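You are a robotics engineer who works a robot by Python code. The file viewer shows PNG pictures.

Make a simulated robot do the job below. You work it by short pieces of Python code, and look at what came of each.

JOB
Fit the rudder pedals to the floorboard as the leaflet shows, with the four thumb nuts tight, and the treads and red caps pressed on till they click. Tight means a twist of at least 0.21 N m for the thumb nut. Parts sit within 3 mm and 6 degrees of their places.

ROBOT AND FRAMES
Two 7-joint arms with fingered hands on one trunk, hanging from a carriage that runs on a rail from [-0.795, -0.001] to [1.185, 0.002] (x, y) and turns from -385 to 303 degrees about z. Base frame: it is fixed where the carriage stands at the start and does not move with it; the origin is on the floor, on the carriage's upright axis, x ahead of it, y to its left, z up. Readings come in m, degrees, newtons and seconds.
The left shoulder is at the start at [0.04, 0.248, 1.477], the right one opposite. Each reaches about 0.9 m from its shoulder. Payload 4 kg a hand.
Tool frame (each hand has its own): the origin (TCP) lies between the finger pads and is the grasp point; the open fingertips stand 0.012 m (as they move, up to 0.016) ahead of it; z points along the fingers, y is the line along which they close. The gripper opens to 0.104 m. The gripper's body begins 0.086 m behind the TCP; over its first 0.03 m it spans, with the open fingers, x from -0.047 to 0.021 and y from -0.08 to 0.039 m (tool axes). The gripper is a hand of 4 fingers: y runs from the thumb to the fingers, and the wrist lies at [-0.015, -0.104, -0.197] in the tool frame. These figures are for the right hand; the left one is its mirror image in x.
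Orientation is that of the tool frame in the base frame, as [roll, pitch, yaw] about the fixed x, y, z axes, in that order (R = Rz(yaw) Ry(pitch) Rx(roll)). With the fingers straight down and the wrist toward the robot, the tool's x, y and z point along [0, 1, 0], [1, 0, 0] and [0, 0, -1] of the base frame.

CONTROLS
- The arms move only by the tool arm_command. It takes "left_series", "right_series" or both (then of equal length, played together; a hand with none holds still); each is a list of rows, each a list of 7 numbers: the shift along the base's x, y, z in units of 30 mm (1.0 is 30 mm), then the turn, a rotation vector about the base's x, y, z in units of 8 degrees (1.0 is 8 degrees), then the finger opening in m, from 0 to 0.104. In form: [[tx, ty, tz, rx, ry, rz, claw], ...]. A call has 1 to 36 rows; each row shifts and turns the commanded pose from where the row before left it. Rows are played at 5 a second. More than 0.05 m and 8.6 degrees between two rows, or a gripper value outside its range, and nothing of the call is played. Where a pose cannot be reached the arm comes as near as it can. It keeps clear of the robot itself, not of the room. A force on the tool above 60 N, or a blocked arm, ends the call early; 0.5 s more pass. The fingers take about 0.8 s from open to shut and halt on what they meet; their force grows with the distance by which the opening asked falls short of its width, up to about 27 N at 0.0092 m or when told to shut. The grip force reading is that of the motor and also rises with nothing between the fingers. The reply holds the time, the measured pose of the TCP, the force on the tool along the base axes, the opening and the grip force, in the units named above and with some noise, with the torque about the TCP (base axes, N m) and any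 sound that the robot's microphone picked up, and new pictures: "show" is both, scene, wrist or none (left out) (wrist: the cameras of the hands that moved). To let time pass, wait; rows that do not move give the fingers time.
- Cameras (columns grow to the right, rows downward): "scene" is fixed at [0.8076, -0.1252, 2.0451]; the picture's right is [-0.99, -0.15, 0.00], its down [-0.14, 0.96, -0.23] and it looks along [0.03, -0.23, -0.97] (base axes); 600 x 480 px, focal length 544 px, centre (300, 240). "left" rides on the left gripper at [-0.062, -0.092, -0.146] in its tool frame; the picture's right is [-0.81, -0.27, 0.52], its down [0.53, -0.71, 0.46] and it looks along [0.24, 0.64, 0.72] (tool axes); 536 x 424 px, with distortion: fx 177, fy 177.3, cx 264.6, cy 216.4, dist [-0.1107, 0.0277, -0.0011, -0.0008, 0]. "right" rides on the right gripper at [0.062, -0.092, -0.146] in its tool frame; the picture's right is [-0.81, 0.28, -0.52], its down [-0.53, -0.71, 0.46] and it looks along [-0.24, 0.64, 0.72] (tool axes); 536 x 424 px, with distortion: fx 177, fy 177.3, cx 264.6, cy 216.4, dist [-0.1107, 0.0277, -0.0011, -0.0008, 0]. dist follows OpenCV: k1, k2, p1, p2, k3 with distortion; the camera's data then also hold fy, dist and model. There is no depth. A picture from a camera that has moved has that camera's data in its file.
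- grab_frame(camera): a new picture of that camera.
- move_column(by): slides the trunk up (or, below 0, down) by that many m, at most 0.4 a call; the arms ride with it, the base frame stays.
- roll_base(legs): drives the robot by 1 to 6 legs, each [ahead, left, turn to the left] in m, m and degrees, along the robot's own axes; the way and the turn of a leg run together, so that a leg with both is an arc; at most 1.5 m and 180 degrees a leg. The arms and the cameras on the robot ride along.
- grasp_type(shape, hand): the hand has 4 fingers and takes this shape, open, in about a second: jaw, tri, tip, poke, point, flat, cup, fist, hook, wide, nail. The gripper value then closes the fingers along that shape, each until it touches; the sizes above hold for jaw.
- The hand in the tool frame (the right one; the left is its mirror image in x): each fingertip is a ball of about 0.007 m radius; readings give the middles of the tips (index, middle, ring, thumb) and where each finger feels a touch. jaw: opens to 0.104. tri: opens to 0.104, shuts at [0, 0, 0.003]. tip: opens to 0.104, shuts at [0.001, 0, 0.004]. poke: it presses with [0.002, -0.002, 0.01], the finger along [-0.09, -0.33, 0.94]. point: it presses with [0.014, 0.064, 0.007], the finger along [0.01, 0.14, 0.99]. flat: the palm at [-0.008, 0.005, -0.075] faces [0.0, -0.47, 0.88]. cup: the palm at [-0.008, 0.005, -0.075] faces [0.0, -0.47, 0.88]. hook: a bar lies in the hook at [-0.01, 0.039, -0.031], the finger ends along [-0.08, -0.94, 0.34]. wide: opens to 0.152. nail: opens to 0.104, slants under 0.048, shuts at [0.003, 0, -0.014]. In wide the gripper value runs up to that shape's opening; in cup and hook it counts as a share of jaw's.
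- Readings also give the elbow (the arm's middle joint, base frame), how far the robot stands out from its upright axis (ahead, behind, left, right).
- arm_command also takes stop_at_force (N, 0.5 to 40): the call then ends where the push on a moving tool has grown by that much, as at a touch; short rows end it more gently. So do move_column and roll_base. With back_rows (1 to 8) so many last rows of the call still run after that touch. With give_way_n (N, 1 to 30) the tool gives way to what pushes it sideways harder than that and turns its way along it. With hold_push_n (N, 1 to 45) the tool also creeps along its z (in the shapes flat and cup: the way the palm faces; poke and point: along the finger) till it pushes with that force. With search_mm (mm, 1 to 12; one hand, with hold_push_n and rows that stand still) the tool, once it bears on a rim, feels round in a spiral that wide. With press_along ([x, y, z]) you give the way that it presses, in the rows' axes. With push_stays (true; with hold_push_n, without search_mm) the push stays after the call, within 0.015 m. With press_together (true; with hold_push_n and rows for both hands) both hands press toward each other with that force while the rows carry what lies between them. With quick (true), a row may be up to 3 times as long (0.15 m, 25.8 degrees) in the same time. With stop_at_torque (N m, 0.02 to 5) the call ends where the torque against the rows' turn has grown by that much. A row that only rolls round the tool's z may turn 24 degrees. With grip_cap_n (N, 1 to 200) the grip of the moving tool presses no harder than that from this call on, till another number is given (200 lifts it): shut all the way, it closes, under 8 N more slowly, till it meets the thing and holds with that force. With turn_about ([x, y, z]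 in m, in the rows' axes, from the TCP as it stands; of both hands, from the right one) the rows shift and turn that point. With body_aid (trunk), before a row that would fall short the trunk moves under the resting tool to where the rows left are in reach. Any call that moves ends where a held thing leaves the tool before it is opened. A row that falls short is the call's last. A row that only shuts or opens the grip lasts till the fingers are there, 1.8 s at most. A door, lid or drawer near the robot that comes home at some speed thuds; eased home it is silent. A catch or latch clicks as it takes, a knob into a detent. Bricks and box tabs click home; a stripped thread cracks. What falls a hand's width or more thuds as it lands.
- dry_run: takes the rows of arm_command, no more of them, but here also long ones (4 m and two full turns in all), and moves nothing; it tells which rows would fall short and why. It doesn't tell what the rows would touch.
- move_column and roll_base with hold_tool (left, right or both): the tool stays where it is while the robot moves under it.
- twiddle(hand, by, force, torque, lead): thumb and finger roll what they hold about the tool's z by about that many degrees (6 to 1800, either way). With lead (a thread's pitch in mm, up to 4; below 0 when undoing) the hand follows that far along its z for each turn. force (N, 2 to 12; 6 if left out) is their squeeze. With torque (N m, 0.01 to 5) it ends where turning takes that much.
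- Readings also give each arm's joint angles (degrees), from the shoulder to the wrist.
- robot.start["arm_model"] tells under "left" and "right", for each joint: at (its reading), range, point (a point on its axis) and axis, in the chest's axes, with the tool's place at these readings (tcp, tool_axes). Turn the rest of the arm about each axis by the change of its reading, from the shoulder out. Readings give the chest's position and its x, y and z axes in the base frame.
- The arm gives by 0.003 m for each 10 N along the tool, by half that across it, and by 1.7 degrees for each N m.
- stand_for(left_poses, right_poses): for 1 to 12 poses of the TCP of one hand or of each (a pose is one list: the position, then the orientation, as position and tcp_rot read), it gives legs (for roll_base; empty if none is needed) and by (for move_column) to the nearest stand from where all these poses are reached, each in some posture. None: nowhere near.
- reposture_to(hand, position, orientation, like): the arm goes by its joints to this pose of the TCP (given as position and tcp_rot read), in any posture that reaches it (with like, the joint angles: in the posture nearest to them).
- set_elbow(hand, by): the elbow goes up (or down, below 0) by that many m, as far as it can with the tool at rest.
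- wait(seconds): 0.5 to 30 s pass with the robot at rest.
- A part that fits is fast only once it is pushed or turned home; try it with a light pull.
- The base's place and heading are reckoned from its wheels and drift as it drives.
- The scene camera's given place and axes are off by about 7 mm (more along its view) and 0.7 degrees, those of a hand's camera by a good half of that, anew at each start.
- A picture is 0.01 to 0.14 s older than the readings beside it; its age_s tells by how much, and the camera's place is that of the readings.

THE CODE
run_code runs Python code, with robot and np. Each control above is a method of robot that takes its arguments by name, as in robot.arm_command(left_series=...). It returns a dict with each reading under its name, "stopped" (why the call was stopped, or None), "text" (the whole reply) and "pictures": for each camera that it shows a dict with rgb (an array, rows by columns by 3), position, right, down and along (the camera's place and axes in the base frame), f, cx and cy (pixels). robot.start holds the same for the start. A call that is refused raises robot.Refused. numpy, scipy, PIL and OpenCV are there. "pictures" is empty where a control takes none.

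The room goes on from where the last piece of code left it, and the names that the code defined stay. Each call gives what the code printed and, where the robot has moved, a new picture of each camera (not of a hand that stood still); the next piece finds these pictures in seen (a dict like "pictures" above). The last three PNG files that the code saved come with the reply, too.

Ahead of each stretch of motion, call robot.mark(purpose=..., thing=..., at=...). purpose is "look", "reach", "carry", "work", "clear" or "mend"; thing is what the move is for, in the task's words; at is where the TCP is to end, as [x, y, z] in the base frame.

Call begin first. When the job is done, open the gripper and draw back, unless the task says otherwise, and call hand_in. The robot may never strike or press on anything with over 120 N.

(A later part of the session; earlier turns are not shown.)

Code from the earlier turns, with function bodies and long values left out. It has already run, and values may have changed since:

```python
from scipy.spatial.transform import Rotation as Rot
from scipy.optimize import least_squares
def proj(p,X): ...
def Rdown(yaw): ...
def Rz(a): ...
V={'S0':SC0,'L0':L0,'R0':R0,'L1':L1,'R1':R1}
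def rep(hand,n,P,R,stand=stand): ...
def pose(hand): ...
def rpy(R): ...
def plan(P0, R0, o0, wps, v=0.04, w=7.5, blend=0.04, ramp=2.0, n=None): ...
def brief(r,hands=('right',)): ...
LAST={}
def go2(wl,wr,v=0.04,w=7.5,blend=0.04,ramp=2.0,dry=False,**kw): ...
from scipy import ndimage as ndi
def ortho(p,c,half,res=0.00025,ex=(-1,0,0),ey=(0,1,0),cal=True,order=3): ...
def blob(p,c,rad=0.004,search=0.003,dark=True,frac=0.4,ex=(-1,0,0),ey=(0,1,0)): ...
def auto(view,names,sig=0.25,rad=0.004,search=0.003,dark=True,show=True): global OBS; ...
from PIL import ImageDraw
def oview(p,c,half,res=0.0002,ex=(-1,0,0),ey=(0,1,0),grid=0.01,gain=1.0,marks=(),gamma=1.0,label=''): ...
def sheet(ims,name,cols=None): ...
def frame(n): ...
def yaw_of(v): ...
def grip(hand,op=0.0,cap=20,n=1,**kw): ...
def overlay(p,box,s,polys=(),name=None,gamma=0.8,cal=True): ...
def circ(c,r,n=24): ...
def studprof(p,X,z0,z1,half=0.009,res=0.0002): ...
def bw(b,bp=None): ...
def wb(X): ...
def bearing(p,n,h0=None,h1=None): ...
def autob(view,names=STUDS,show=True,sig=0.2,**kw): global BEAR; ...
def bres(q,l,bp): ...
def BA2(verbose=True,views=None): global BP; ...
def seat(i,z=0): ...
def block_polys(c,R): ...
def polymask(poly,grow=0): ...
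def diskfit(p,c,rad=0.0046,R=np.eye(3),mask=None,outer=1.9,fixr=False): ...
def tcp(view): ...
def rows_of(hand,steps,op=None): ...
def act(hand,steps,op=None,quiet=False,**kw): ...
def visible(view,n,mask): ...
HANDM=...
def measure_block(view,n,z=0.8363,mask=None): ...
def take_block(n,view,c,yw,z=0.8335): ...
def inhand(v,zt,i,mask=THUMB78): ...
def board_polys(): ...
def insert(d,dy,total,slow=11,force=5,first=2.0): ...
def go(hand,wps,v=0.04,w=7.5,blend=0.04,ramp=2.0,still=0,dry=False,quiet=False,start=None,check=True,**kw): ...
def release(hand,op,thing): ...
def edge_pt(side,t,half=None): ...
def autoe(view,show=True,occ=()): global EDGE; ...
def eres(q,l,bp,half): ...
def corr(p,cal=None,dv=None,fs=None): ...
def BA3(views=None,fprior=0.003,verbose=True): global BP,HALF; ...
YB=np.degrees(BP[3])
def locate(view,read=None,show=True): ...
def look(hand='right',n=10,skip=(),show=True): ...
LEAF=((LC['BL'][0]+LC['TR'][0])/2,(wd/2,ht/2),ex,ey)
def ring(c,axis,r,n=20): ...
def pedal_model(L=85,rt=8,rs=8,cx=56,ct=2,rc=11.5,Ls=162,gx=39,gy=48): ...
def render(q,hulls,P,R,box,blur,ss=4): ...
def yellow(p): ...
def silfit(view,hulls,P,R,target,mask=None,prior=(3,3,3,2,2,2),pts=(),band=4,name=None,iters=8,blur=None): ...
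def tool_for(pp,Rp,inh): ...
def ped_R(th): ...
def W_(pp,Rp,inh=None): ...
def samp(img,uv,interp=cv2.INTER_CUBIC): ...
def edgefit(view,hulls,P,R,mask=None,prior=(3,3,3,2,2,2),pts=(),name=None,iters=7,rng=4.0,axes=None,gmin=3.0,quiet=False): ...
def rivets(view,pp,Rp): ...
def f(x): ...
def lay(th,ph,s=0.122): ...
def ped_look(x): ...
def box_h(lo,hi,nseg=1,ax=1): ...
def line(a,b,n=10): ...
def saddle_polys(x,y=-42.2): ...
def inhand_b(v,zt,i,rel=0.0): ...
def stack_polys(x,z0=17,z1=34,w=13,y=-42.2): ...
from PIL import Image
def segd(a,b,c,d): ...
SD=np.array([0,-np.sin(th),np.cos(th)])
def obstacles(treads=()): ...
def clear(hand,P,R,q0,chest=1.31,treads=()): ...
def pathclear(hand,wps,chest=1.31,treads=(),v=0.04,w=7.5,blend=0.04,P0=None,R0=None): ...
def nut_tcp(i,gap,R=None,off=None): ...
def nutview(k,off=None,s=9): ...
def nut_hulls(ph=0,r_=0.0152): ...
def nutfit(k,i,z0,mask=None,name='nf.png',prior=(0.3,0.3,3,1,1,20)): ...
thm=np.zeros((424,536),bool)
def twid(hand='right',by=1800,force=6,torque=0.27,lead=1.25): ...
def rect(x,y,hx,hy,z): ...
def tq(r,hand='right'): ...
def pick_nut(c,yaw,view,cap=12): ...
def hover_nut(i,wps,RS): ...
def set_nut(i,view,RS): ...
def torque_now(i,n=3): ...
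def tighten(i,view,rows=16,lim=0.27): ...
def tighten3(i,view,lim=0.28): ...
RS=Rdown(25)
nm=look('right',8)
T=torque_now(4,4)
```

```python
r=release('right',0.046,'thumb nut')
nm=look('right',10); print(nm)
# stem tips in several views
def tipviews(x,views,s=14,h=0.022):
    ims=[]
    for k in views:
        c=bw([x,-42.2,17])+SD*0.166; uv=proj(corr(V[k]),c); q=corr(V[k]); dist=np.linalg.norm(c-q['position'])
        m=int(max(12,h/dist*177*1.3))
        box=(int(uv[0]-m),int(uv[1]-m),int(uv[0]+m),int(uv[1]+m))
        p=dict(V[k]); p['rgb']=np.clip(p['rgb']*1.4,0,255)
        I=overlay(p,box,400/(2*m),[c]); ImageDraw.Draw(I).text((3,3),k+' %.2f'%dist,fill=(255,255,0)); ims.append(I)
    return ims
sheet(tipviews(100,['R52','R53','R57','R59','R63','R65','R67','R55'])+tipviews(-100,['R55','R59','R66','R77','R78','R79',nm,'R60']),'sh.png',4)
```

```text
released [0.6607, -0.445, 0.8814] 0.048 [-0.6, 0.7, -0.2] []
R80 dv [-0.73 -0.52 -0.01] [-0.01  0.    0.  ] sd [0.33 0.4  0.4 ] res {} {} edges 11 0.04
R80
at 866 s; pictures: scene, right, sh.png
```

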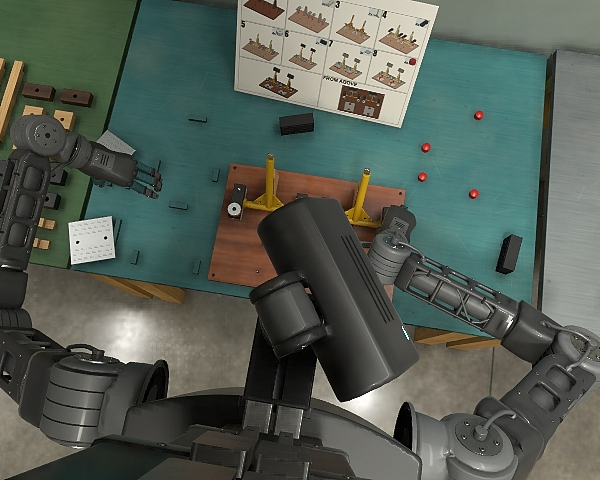

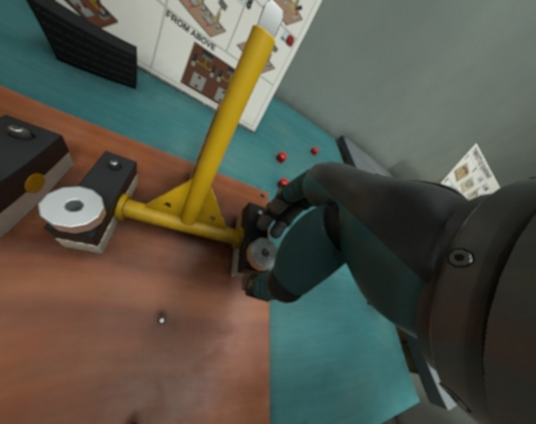

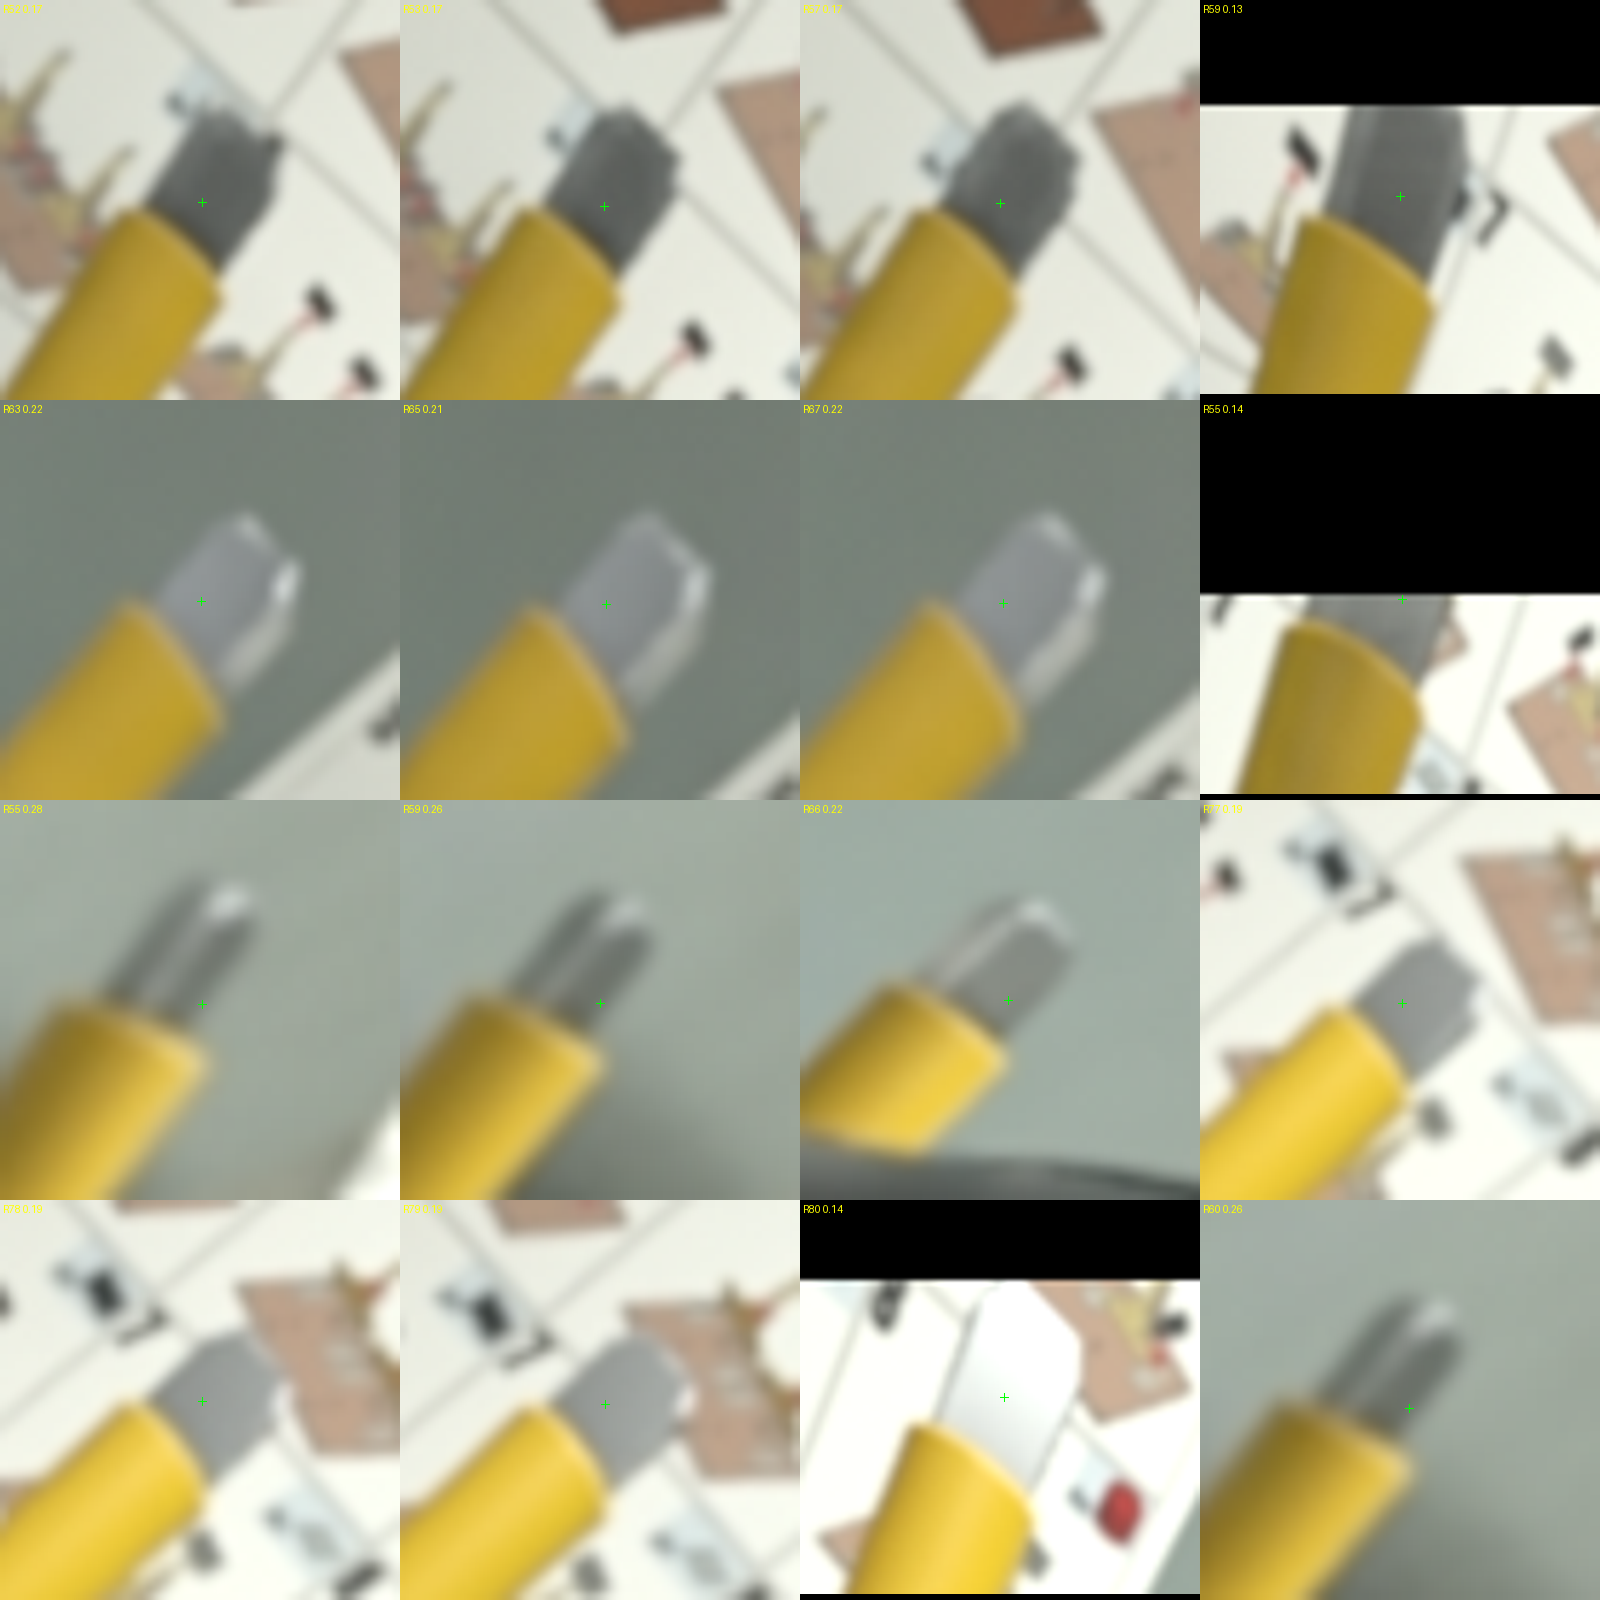

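```python
def stem_frame(par):
    x0,thd,L,ph=par
    R=Rot.from_euler('z',YB if abs(YB)<1 else 0,degrees=True).as_matrix()@Rot.from_euler('y',ph,degrees=True).as_matrix()@Rot.from_euler('x',thd,degrees=True).as_matrix()
    return bw([x0,-42.2,17])+R[:,2]*L/1000,R
def cyl(r_,z0,z1,n=20):
    a=np.linspace(0,2*np.pi,n,endpoint=False); t=np.stack([np.cos(a),np.sin(a),0*a],1)*r_/np.sqrt(np.cos(np.pi/n))
    return np.r_[t+[0,0,z0],t+[0,0,z1]]
def stemfit(x,views):
    data=[]
    for k in views:
        q=corr(V[k]); P,R=stem_frame([x,20.5,160,0]); uv=proj(q,cyl(0.013,-0.035,0.007)@R.T+P)
        x0,y0=np.maximum(np.floor(uv.min(0)).astype(int)-3,0); x1,y1=np.minimum(np.ceil(uv.max(0)).astype(int)+3,[536,424]); box=(int(x0),int(y0),int(x1),int(y1))
        im=V[k]['rgb'][y0:y1,x0:x1]; yl=(im[...,0]+im[...,1])/2-im[...,2]
        reg=render(q,[cyl(0.013,-0.035,0.007)],P,R,box,0.5)>0.5
        core=render(q,[cyl(0.005,-0.033,-0.006)],P,R,box,0.5)>0.5
        hm=HANDM[V[k]['cam']][y0:y1,x0:x1]; reg&=~hm
        sat=yl/np.maximum(im[...,:2].mean(2),1)
        lo=np.median(yl[reg&(sat<0.3)]); 
        hi=ndi.maximum_filter(yl,5); hi=np.clip(hi,0.55*np.median(yl[core]),None)
        data.append((k,q,box,np.clip((yl-lo)/(hi-lo),0,1),reg))
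    def f(par):
        P,R=stem_frame(par[:4]); out=[]
        for k,q,box,y,reg in data:
            out.append((render(q,[cyl(par[4]/1000,-0.06,0)],P,R,box,0.9)-y)[reg])
        return np.r_[np.concatenate(out),par[3]/0.3,(par[0]-x)/5]
    s=least_squares(f,[x,20.5,160,0,8],loss='soft_l1',f_scale=0.2,diff_step=None,x_scale=[1,0.3,1,0.3,1],jac=lambda p:np.stack([(f(p+d)-f(p-d))/(2*d.max()) for d in np.diag([0.3,0.1,0.3,0.1,0.2])],1))
    print(x,s.x.round(2),np.sqrt(np.mean(s.fun**2)).round(3),stem_frame(s.x[:4])[0]); return s.x
SL=stemfit(100,['R52','R53','R57','R59','R63','R65','R67','R55','R56'])
SR=stemfit(-100,['R55','R59','R66','R77','R78','R79','R80','R60'])
```

```text
100 [ 99.59  21.96 161.02   0.13   7.5 ] 0.113 [ 0.9316 -0.5285  0.9969]
-100 [-100.2    21.8   160.54   -0.24    7.4 ] 0.112 [ 0.7309 -0.5283  0.9967]
at 866 s; pictures: none, as the robot has not moved
```

```python
def boxedges(lo,hi):
    c=np.array([[x,y,z] for x in (lo[0],hi[0]) for y in (lo[1],hi[1]) for z in (lo[2],hi[2])])/1000
    return [np.linspace(c[a],c[b],6) for a,b in ((0,1),(2,3),(4,5),(6,7),(0,2),(1,3),(4,6),(5,7),(0,4),(1,5),(2,6),(3,7))]
def tip2(S,views):
    ims=[]; P,R=stem_frame(S[:4])
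    for k in views:
        c=P+R[:,2]*0.005; uv=proj(corr(V[k]),c); q=corr(V[k]); dist=np.linalg.norm(c-q['position'])
        m=int(max(12,0.02/dist*177*1.3)); box=(int(uv[0]-m),int(uv[1]-m),int(uv[0]+m),int(uv[1]+m))
        p=dict(V[k]); p['rgb']=np.clip(p['rgb']*1.2,0,255)
        I=overlay(p,box,400/(2*m),[e@R.T+P for e in boxedges((-6,-4,0),(6,4,14))]+[circ([0,0,0],0.008)@R.T+P]); ImageDraw.Draw(I).text((3,3),k,fill=(255,255,0)); ims.append(I)
    return ims
sheet(tip2(SL,['R53','R57','R63','R67'])+tip2(SR,['R55','R66','R79','R80']),'sh.png',4)
ims=[]
for k,c in (('R49',[0.90,-0.69,0.845]),('R50',[0.90,-0.69,0.845]),('R61',[0.90,-0.69,0.845]),('L26',[0.90,-0.69,0.845]),('R69',[0.378,-0.445,0.845]),('R70',[0.378,-0.445,0.845]),('R15',[0.378,-0.445,0.845]),('R13',[0.378,-0.445,0.845])):
    uv=proj(corr(V[k]),c); m=65; box=(int(uv[0]-m),int(uv[1]-m),int(uv[0]+m),int(uv[1]+m))
    p=dict(V[k]); p['rgb']=np.clip(p['rgb']*1.6,0,255); I=overlay(p,box,3.2,gamma=0.7); ImageDraw.Draw(I).text((3,3),k,fill=(255,255,0)); ims.append(I)
sheet(ims,'sh2.png',4)
```

```text
at 866 s; pictures: sh.png, sh2.png
```

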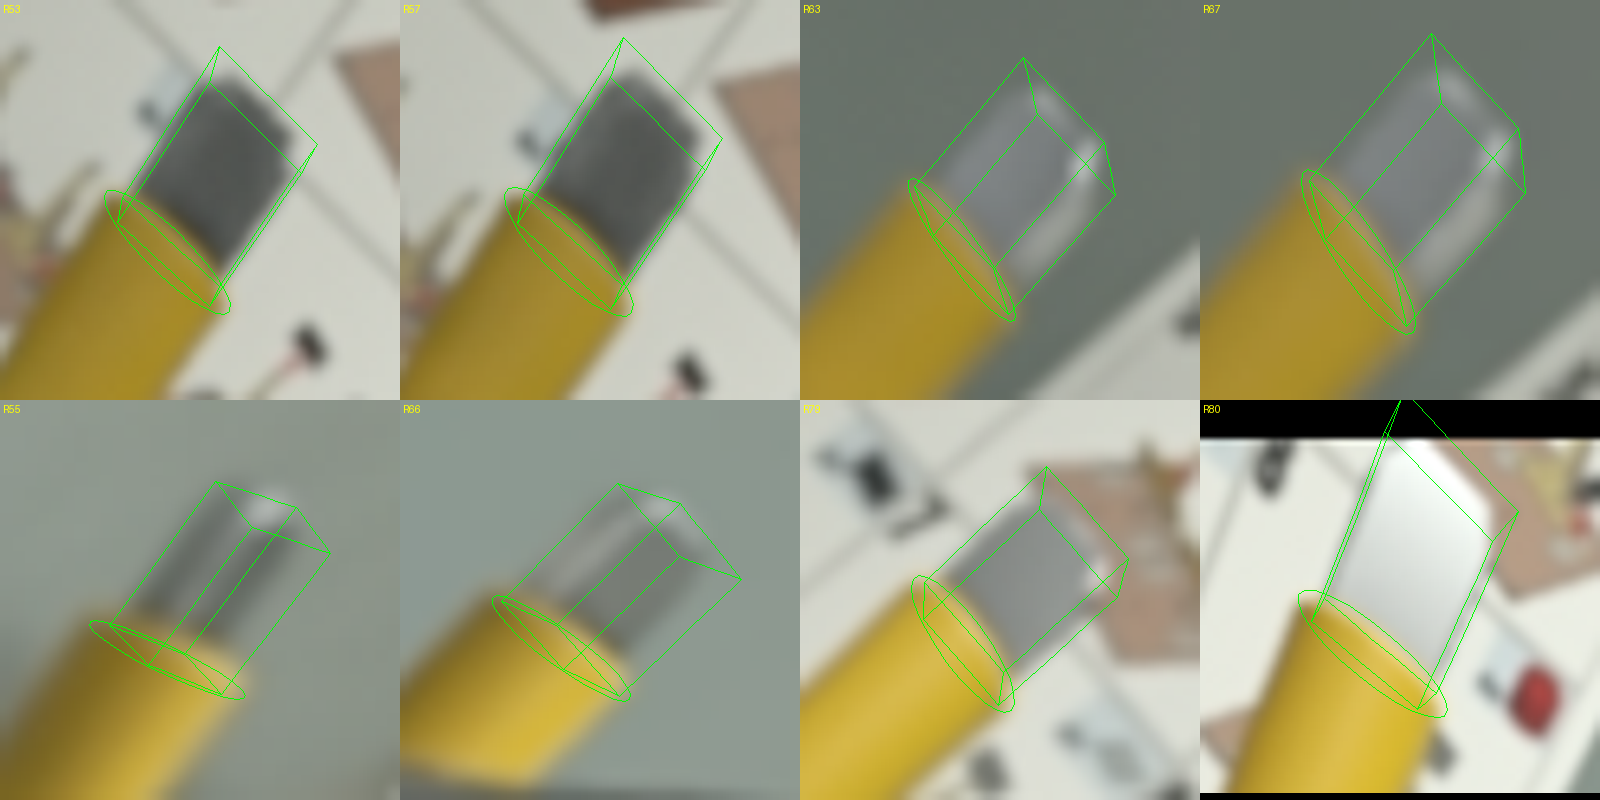

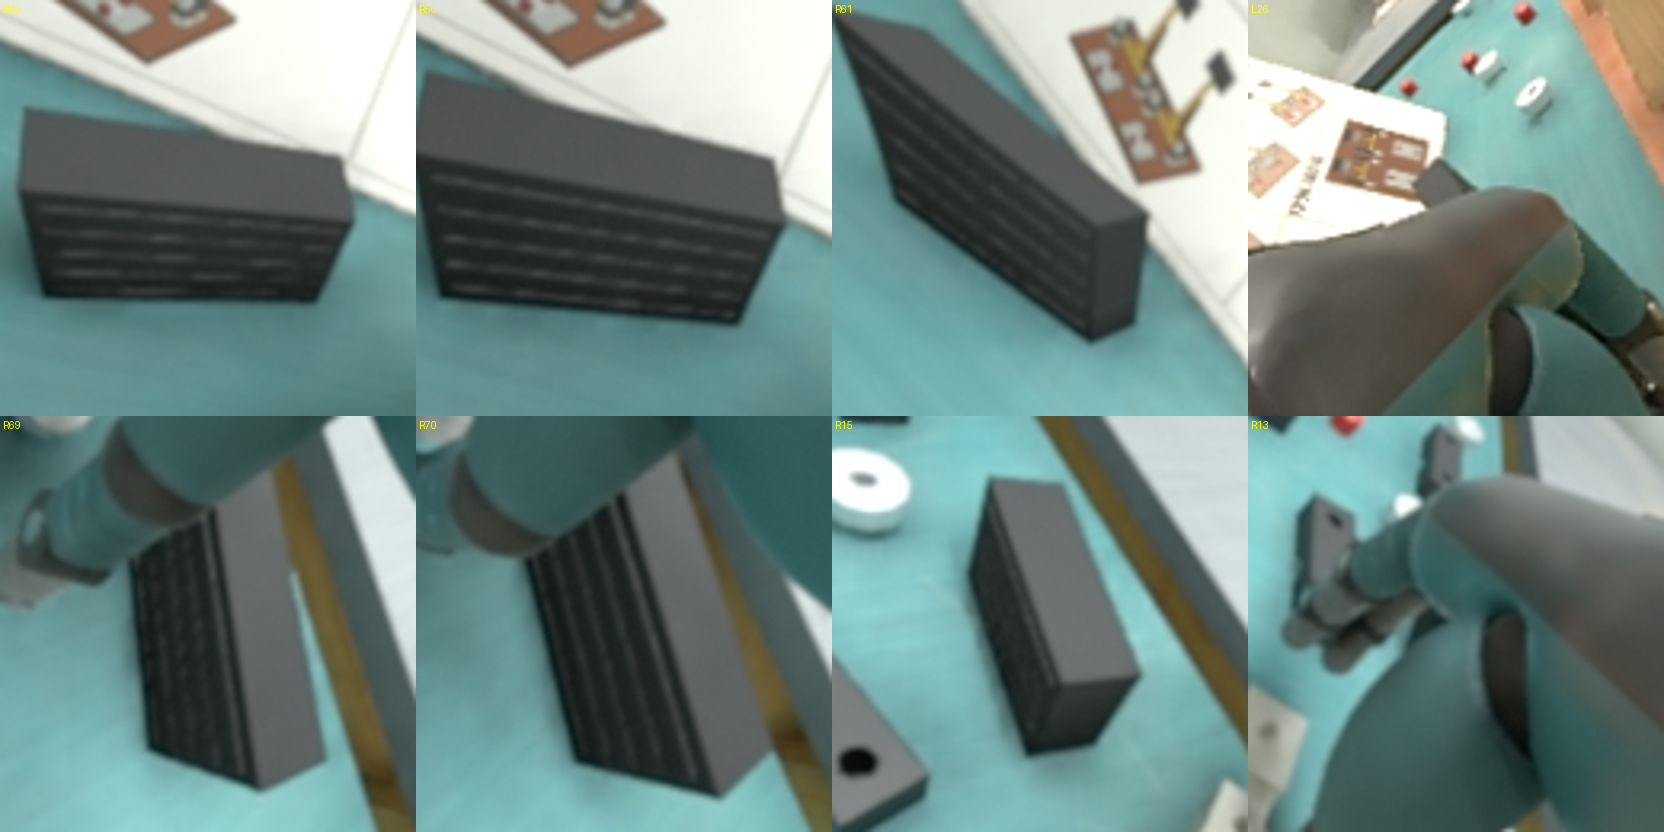

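```python
C1=[0.90,-0.69,0.845]; C2=[0.378,-0.445,0.845]
def tile(k,c,ox,oy,pts):
    uv=proj(corr(V[k]),c); x0,y0=int(uv[0]-65),int(uv[1]-65)
    return [(k,s,np.array([(u-ox)/3.2+x0,(v-oy)/3.2+y0])) for s,(u,v) in pts]
ob1=tile('R49',C1,0,0,[((1,-1,1),(24,107)),((-1,-1,1),(342,158)),((-1,1,1),(353,218)),((1,1,1),(20,188)),((1,1,0),(43,296)),((-1,1,0),(316,302))])
ob1+=tile('R50',C1,416,0,[((1,-1,1),(427,71)),((-1,-1,1),(774,159)),((-1,1,1),(785,222)),((1,1,0),(441,296)),((-1,1,0),(738,324))])
ob1+=tile('R61',C1,832,0,[((1,-1,1),(925,32)),((-1,-1,1),(1147,214)),((-1,1,1),(1098,226)),((-1,1,0),(1092,342)),((-1,-1,0),(1135,322)),((1,1,0),(895,197))])
ob2=tile('R15',C2,832,416,[((1,1,1),(991,478)),((1,-1,1),(1063,485)),((-1,-1,1),(1141,675)),((-1,1,1),(1058,688)),((-1,1,0),(1028,755)),((-1,-1,0),(1095,743)),((1,1,0),(969,577))])
ob2+=tile('R69',C2,0,416,[((-1,1,1),(262,791)),((-1,-1,1),(326,760)),((-1,1,0),(149,748))])
ob2+=tile('R70',C2,416,416,[((-1,1,1),(720,797)),((-1,1,0),(578,760))])
def f(p):
    out=[]
    for ob,(cx,cy,ya) in ((ob1,p[3:6]),(ob2,p[6:9])):
        R=Rot.from_euler('z',ya,degrees=True).as_matrix()
        for k,s,uv in ob: out.append(proj(corr(V[k]),np.array([cx/1000,cy/1000,0.8202])+R@(np.array(s)*[p[0]/2,p[1]/2,p[2]])/1000)-uv)
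    return np.concatenate(out)
s=least_squares(f,[80,24,45,900,-690,-15,378,-445,-90]); print(s.x.round(1),np.abs(s.fun).max().round(2),np.sqrt(np.mean(s.fun**2)).round(2))
TD=s.x[:3]; TP={1:s.x[3:6],2:s.x[6:9]}
ims=[]
for t,ks in ((1,['S0','R49','R59','R80']),(2,['S0','R15','R19','R4'])):
    R=Rot.from_euler('z',TP[t][2],degrees=True).as_matrix(); P=np.r_[TP[t][:2]/1000,0.8202]
    for k in ks:
        uv=proj(corr(V[k]),P+[0,0,0.02]); m=35 if k=='S0' else 60; box=(int(uv[0]-m),int(uv[1]-m),int(uv[0]+m),int(uv[1]+m))
        p=dict(V[k]); p['rgb']=np.clip(p['rgb']*1.6,0,255); I=overlay(p,box,400/2/m,[e@R.T+P for e in boxedges((-TD[0]/2,-TD[1]/2,0),(TD[0]/2,TD[1]/2,TD[2]))],gamma=0.7); ImageDraw.Draw(I).text((3,3),k,fill=(255,255,0)); ims.append(I)
sheet(ims,'sh.png',4)
c,hf,ex,ey=LEAF
ims=[]
for k in ('R49','R50','R62'):
    im,G=ortho(V[k],c+np.array(ey)*0.035,(0.21,0.12),0.00028,ex,ey); ims.append(Image.fromarray(np.clip(im*1.35,0,255).astype(np.uint8)))
ims[1].save('lf1.png'); ims[2].save('lf2.png')
```

```text
[  78.7   24.6   46.   902.2 -685.    17.4  374.6 -448.7 -100. ] 2.17 0.61
at 866 s; pictures: sh.png, lf1.png, lf2.png
```

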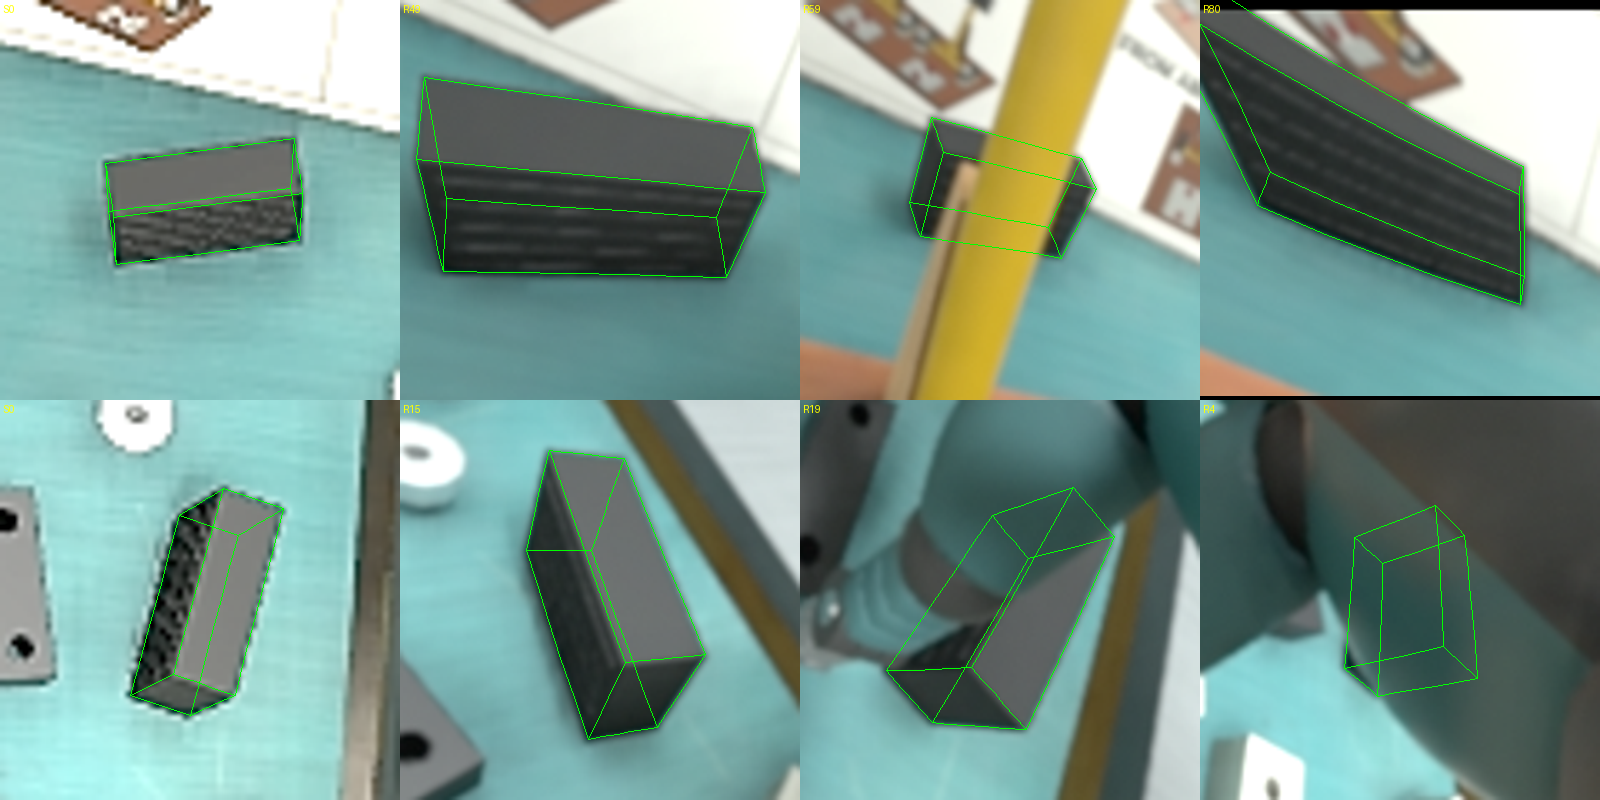

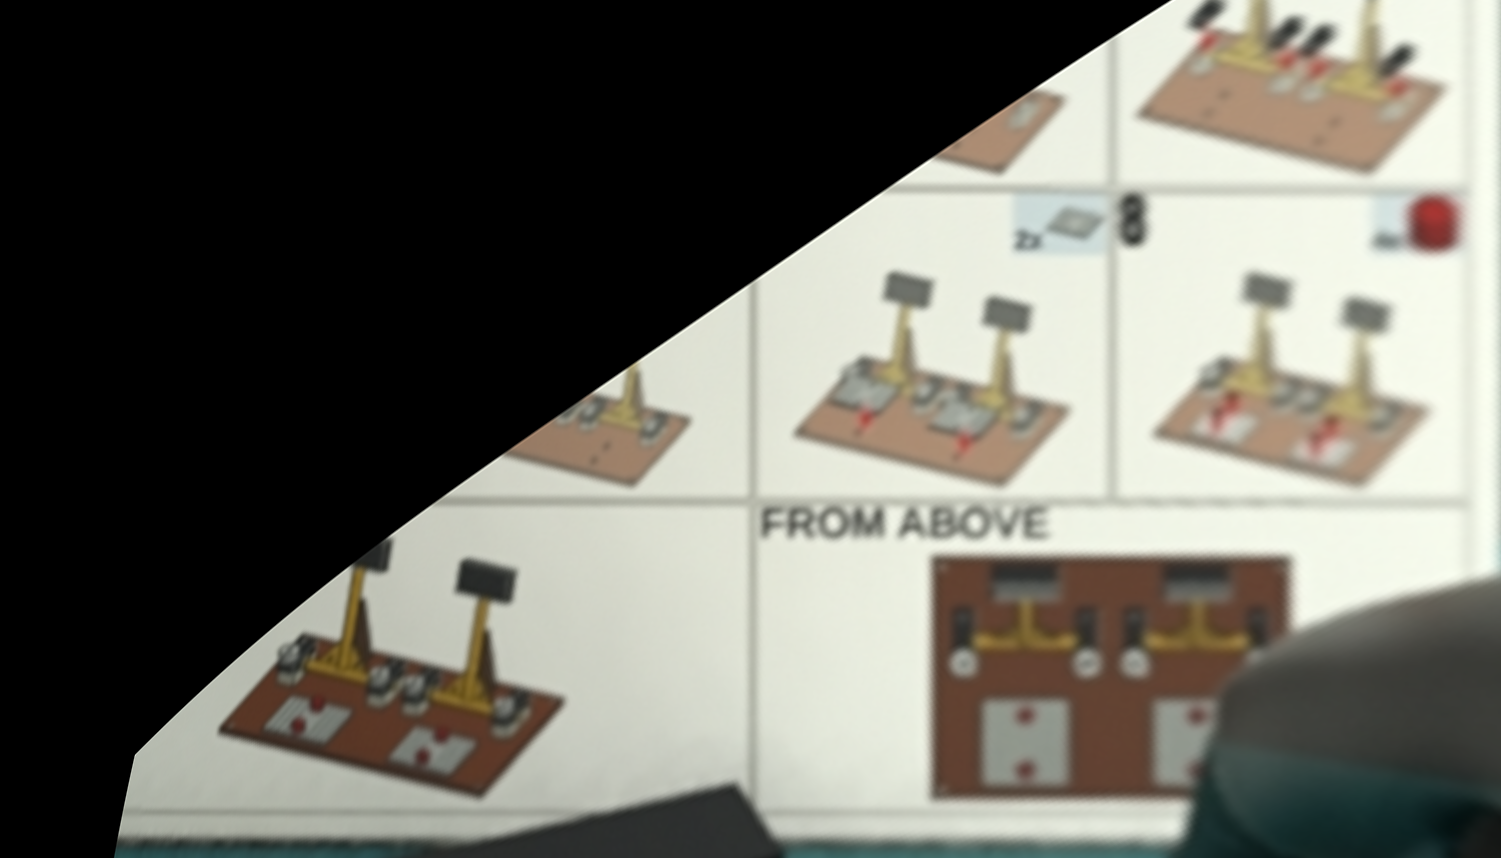

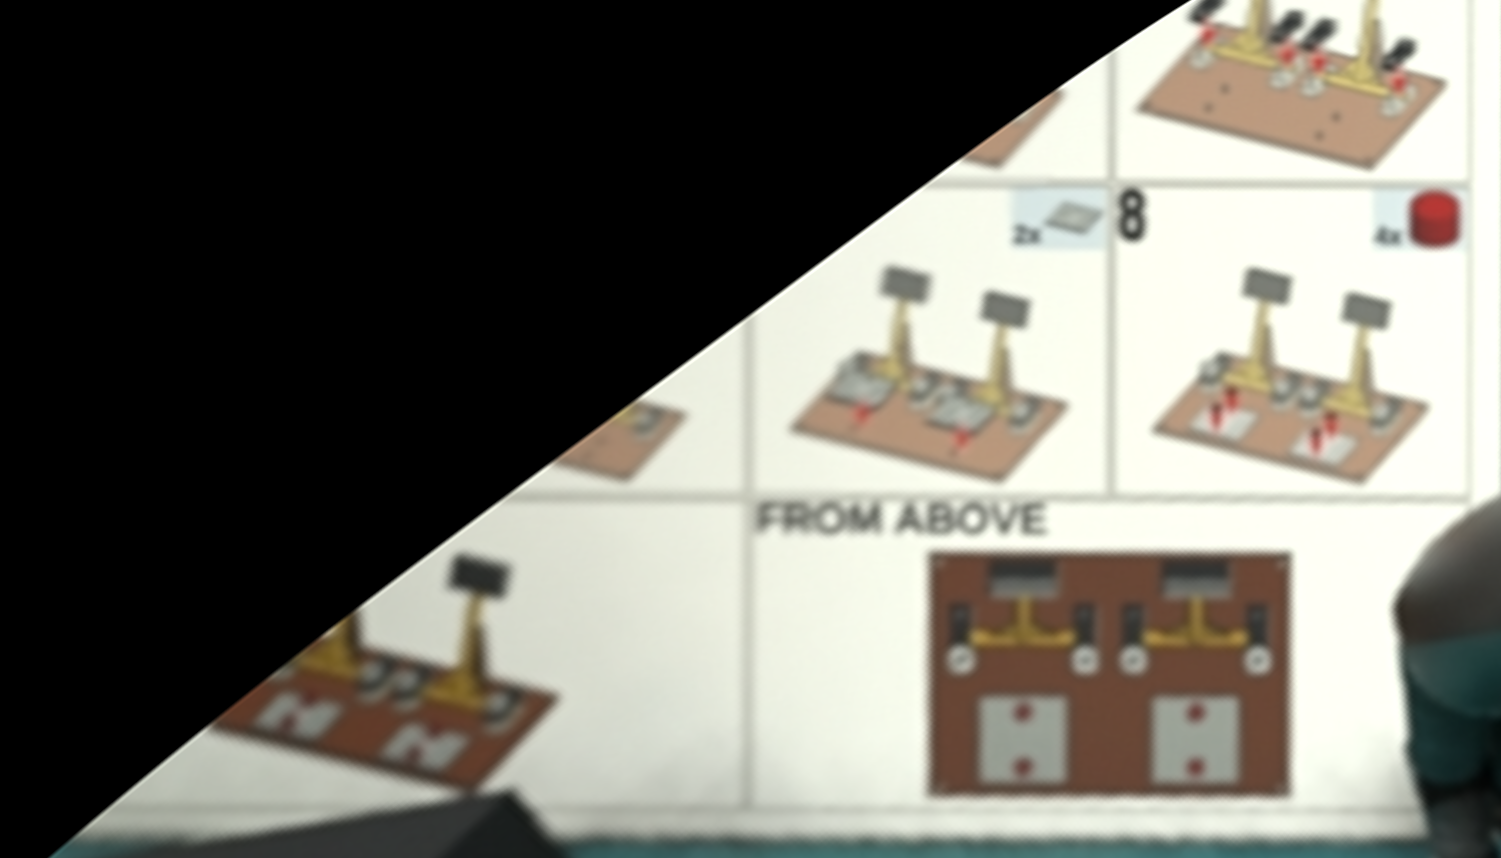

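```python
th=np.radians(22); SD=np.array([0,-np.sin(th),np.cos(th)])
RSTEM=Rot.from_euler('z',0.09,degrees=True).as_matrix()@Rot.from_euler('x',22,degrees=True).as_matrix()
RPL=RSTEM@Rdown(0)
TOP={'L':bw([99.9,-42.2,17])+SD*0.1615,'R':bw([-100.3,-42.2,17])+SD*0.1615}
GD=0.0275  # tread bottom below TCP
for ch in (1.31,1.38,1.45,1.52,1.60):
    stn=(0.8231,-90.2,ch); o=[]
    for h in ('right','left'):
        o.append(h[0]+': '+' '.join([rep(h,'t1',[0.9022,-0.685,0.848],Rdown(17.4),stn),rep(h,'L',TOP['L']+SD*GD,RPL,stn),rep(h,'Lup',TOP['L']+SD*(GD+0.04),RPL,stn)]))
    o.append(' '.join([rep('right','t2',[0.3746,-0.4487,0.848],Rdown(-100),stn),rep('right','R',TOP['R']+SD*GD,RPL,stn),rep('right','Rup',TOP['R']+SD*(GD+0.04),RPL,stn)]))
    print(ch,' | '.join(o))
for ch in (1.31,1.38,1.42):
    for h,q0 in (('right',[50,10,-77,67,18,-75,60]),('left',LAST['r']['left_joint angles']),('left',[-50,10,77,67,-18,-75,-60])):
        q,e,el,o,mg=clear(h,[0.9022,-0.685,0.848],Rdown(17.4),q0,ch); print(ch,h,round(e,4),el.round(2),round(mg),[(round(d*1000),n) for d,n in o])
```

```text
1.31 r: t1:10 L:24 Lup:23 | l: t1:29 L:31 Lup:31 | t2:19 R:29 Rup:30
1.38 r: t1:X27 L:22 Lup:22 | l: t1:22 L:30 Lup:31 | t2:24 R:28 Rup:29
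1.45 r: t1:X138 L:19 Lup:19 | l: t1:X28 L:31 Lup:31 | t2:27 R:30 Rup:29
1.52 r: t1:X105 L:14 Lup:15 | l: t1:X76 L:37 Lup:34 | t2:27 R:36 Rup:33
1.6 r: t1:X150 L:X16 Lup:X11 | l: t1:X166 L:36 Lup:38 | t2:X22 R:34 Rup:35
1.31 right 0.0002 [ 0.67 -0.31  1.16] 11 [(12, 'cam/stemL'), (47, 'cam/stopL'), (47, 'fore/stemL')]
1.31 left 0.0 [ 1.08 -0.29  1.1 ] 29 [(-6, 'fore/stemL'), (25, 'neck/stemL'), (62, 'fore/stopL')]
1.31 left 0.0 [ 1.07 -0.29  1.09] 27 [(-7, 'fore/stemL'), (25, 'neck/stemL'), (61, 'fore/stopL')]
1.38 right 0.0367 [ 0.71 -0.28  1.21] 7 [(12, 'cam/stemL'), (47, 'cam/stopL'), (47, 'fore/stemL')]
1.38 left 0.0 [ 1.04 -0.29  1.17] 22 [(6, 'fore/stemL'), (25, 'neck/stemL'), (67, 'neck/stopL')]
1.38 left 0.0 [ 1.04 -0.29  1.17] 21 [(5, 'fore/stemL'), (25, 'neck/stemL'), (67, 'neck/stopL')]
1.42 right 0.0439 [ 0.7  -0.28  1.24] 5 [(12, 'cam/stemL'), (47, 'cam/stopL'), (47, 'fore/stemL')]
1.42 left 0.0043 [ 0.99 -0.29  1.23] 4 [(14, 'fore/stemL'), (25, 'neck/stemL'), (67, 'neck/stopL')]
1.42 left 0.0044 [ 0.98 -0.3   1.25] 10 [(16, 'fore/stemL'), (25, 'neck/stemL'), (67, 'neck/stopL')]
at 866 s; pictures: none, as the robot has not moved
```

```python
def lean(a): return Rot.from_euler('y',a,degrees=True).as_matrix()   # about tool y
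qn=LAST['r']['right_joint angles']; print(qn)
for a in (0,8,12,16,20):
    Rg=Rdown(17.4)@lean(a); print(a,'z axis',Rg[:,2].round(2))
    for P in ([0.9022,-0.685,0.848],[0.9022,-0.685,0.895]):
        q,e,el,o,mg=clear('right',P,Rg,[50,10,-77,67,18,-75,60],1.31); print('   pick',round(e,4),q.round(),round(mg),[(round(d*1000),n) for d,n in o])
    q,e,el,o,mg=clear('right',TOP['L']+SD*GD,RPL@lean(a),q,1.31); print('   place',round(e,4),q.round(),el.round(2),round(mg),[(round(d*1000),n) for d,n in o])
q,e,el,o,mg=clear('right',[0.3746,-0.4487,0.848],Rdown(-100),qn,1.31); print('t2',e,q.round(),mg)
q,e,el,o,mg=clear('right',TOP['R']+SD*GD,RPL,q,1.31); print('R',e,q.round(),el.round(2),mg)
```

```text
[40.9, 46.7, -77.2, 119.8, 12.2, -85.9, 92.4]
0 z axis [ 0. -0. -1.]
   pick 0.0002 [ 60. -12. -74.  26.  38. -40.  33.] 11 [(12, 'cam/stemL'), (47, 'cam/stopL'), (47, 'fore/stemL')]
   pick 0.0 [ 62.  -5. -74.  40.  37. -48.  37.] 18 [(25, 'cam/stemL'), (67, 'neck/stemL'), (69, 'fore/stemR')]
   place 0.0 [ 83.   1. -91.  70.  69. -82.  70.] [ 0.6  -0.36  1.27] 24 [(16, 'fing/stemL'), (16, 'thumb/stemL'), (53, 'knuck/stemL')]
8 z axis [ 0.13  0.04 -0.99]
   pick 0.0001 [ 60.  -9. -72.  28.  47. -36.  28.] 14 [(25, 'cam/stemL'), (28, 'fore/stemR'), (58, 'cam/stopL')]
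   pick 0.0 [ 61.  -3. -72.  42.  45. -44.  34.] 20 [(36, 'cam/stemL'), (54, 'fore/stemR'), (83, 'neck/stemL')]
   place 0.0 [ 80.   6. -87.  75.  67. -78.  74.] [ 0.57 -0.36  1.25] 29 [(16, 'fing/stemL'), (16, 'thumb/stemL'), (53, 'knuck/stemL')]
12 z axis [ 0.2   0.06 -0.98]
   pick 0.0 [ 59.  -8. -71.  28.  53. -35.  24.] 15 [(19, 'fore/stemR'), (31, 'cam/stemL'), (64, 'neck/stemR')]
   pick 0.0 [ 61.  -1. -71.  42.  49. -42.  32.] 22 [(43, 'cam/stemL'), (47, 'fore/stemR'), (83, 'neck/stemR')]
   place 0.0 [ 78.   8. -85.  77.  66. -76.  76.] [ 0.56 -0.36  1.24] 31 [(16, 'fing/stemL'), (16, 'thumb/stemL'), (52, 'knuck/stemL')]
16 z axis [ 0.26  0.08 -0.96]
   pick 0.0 [ 59.  -7. -70.  27.  59. -33.  19.] 16 [(10, 'fore/stemR'), (39, 'cam/stemL'), (56, 'neck/stemR')]
   pick 0.0 [ 60.  -0. -70.  42.  53. -40.  29.] 23 [(40, 'fore/stemR'), (51, 'cam/stemL'), (75, 'neck/stemR')]
   place 0.0 [ 75.  10. -83.  80.  65. -74.  77.] [ 0.55 -0.35  1.23] 33 [(16, 'fing/stemL'), (16, 'thumb/stemL'), (52, 'knuck/stemL')]
20 z axis [ 0.33  0.1  -0.94]
   pick 0.0 [ 58.  -7. -68.  26.  66. -32.  13.] 16 [(2, 'fore/stemR'), (48, 'cam/stemL'), (50, 'neck/stemR')]
   pick 0.0 [ 59.   0. -69.  41.  59. -39.  25.] 23 [(33, 'fore/stemR'), (59, 'cam/stemL'), (68, 'neck/stemR')]
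   place 0.0 [ 73.  12. -81.  82.  63. -72.  79.] [ 0.54 -0.35  1.22] 35 [(16, 'fing/stemL'), (16, 'thumb/stemL'), (52, 'knuck/stemL')]
t2 2.6154871420349803e-07 [  34.   58.  -59.   96.   34. -101.  135.] 14.250763230783619
R 1.375350452596419e-05 [ 81.  33. -88.  95.  69. -80.  63.] [ 0.42 -0.32  1.27] 34.67799194013722
at 866 s; pictures: none, as the robot has not moved
```

```python
LN=8; Rg1=Rdown(17.4)@lean(LN)
P,R=pose('right'); hv=np.array([0.9022,-0.685,0.848])-Rg1[:,2]*0.038
wps=[([P[0],P[1],0.908],None,0.048),([0.685,-0.40,0.92],Rdown(-10),0.048),([0.825,-0.40,0.925],Rdown(0),0.048),([0.835,-0.56,0.935],Rdown(8)@lean(3),0.048),([0.875,-0.68,0.925],Rg1,0.052),(hv,Rg1,0.052)]
d=pathclear('right',wps,blend=0.035)
go('right',wps,blend=0.035,dry=True)
```

```text
16 rows; worst (np.float64(0.034), 'cam/stemL', array([ 0.897, -0.687,  0.886])) joint margin 15
16 every row is in reach
right fingertips at the last pose, as now bent (base frame): [[0.915, -0.713, 0.884], [0.899, -0.717, 0.882], [0.865, -0.689, 0.939], [0.889, -0.656, 0.884]]
at 872 s; pictures: scene
```

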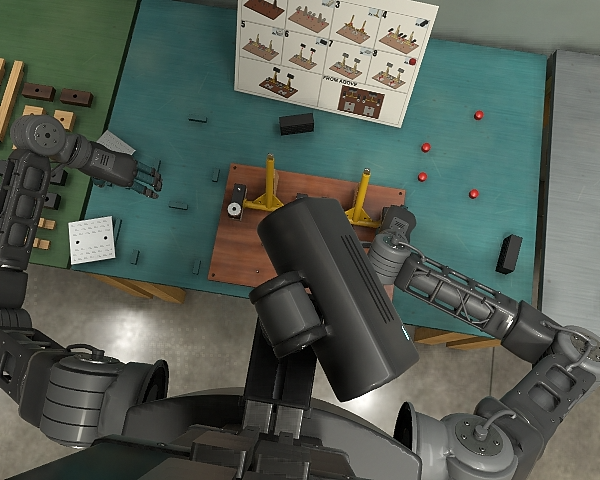

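```python
robot.mark(purpose='reach',thing='tread',at=hv.tolist())
r=go('right',wps,blend=0.035)
nm=look('right',10); print(tcp(nm)[0],hv)
TH=box_h((-39.4,-12.3,0),(39.4,12.3,46),4,0)
def Rzd(a): return Rot.from_euler('z',a,degrees=True).as_matrix()
def tread_ov(k,P,R,name='ov.png',m=70,gain=1.7):
    uv=proj(corr(V[k]),P+R[:,2]*0.023); box=(int(uv[0]-m),int(uv[1]-m),int(uv[0]+m),int(uv[1]+m))
    p=dict(V[k]); p['rgb']=np.clip(p['rgb']*gain,0,255)
    sheet([overlay(p,box,700/2/m,[e@R.T+P for e in boxedges((-39.4,-12.3,0),(39.4,12.3,46))],gamma=0.7),overlay(p,box,700/2/m,gamma=0.7)],name)
Pt,Rt=edgefit(nm,TH,np.array([0.9022,-0.685,0.8202]),Rzd(17.4),HANDM['right'],(3,3,0.3,0.3,0.3,3),name='nf.png',rng=3); print(Pt,rpy(Rt))
tread_ov(nm,Pt,Rt)
```

```text
t=876.5 stopped=None
 right: pos [0.8971, -0.6867, 0.8853] rot [-179.7, -8.0, 17.1] F [0.7, 0.4, 0.4] T [0.01, -0.01, 0.0] open 0.0518 grip 0.0 q [61.5, -3.0, -73.5, 39.7, 46.1, -42.9, 33.4]
   right joints allow a turn about the tool's z of: [40.0, -20.0]
 chest z 1.3085
R81 dv [-0.2   0.31 -0.57] [ 0. -0.  0.] sd [0.36 0.2  0.54] res {'TL': [-0.0, -0.0]} {} edges 0 0.0
[ 0.8975 -0.6866  0.886 ] [ 0.8972 -0.6866  0.8856]
fit [ 0.85 -0.73  0.22  0.38  0.06  0.89] sd [0.23 0.38 0.29 0.27 0.27 0.57] mad 0.23 bias 0.19 n 65
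[ 0.903  -0.6857  0.8204] [ 0.38 -0.06 18.29]
at 881 s; pictures: scene, right, nf.png, ov.png
```

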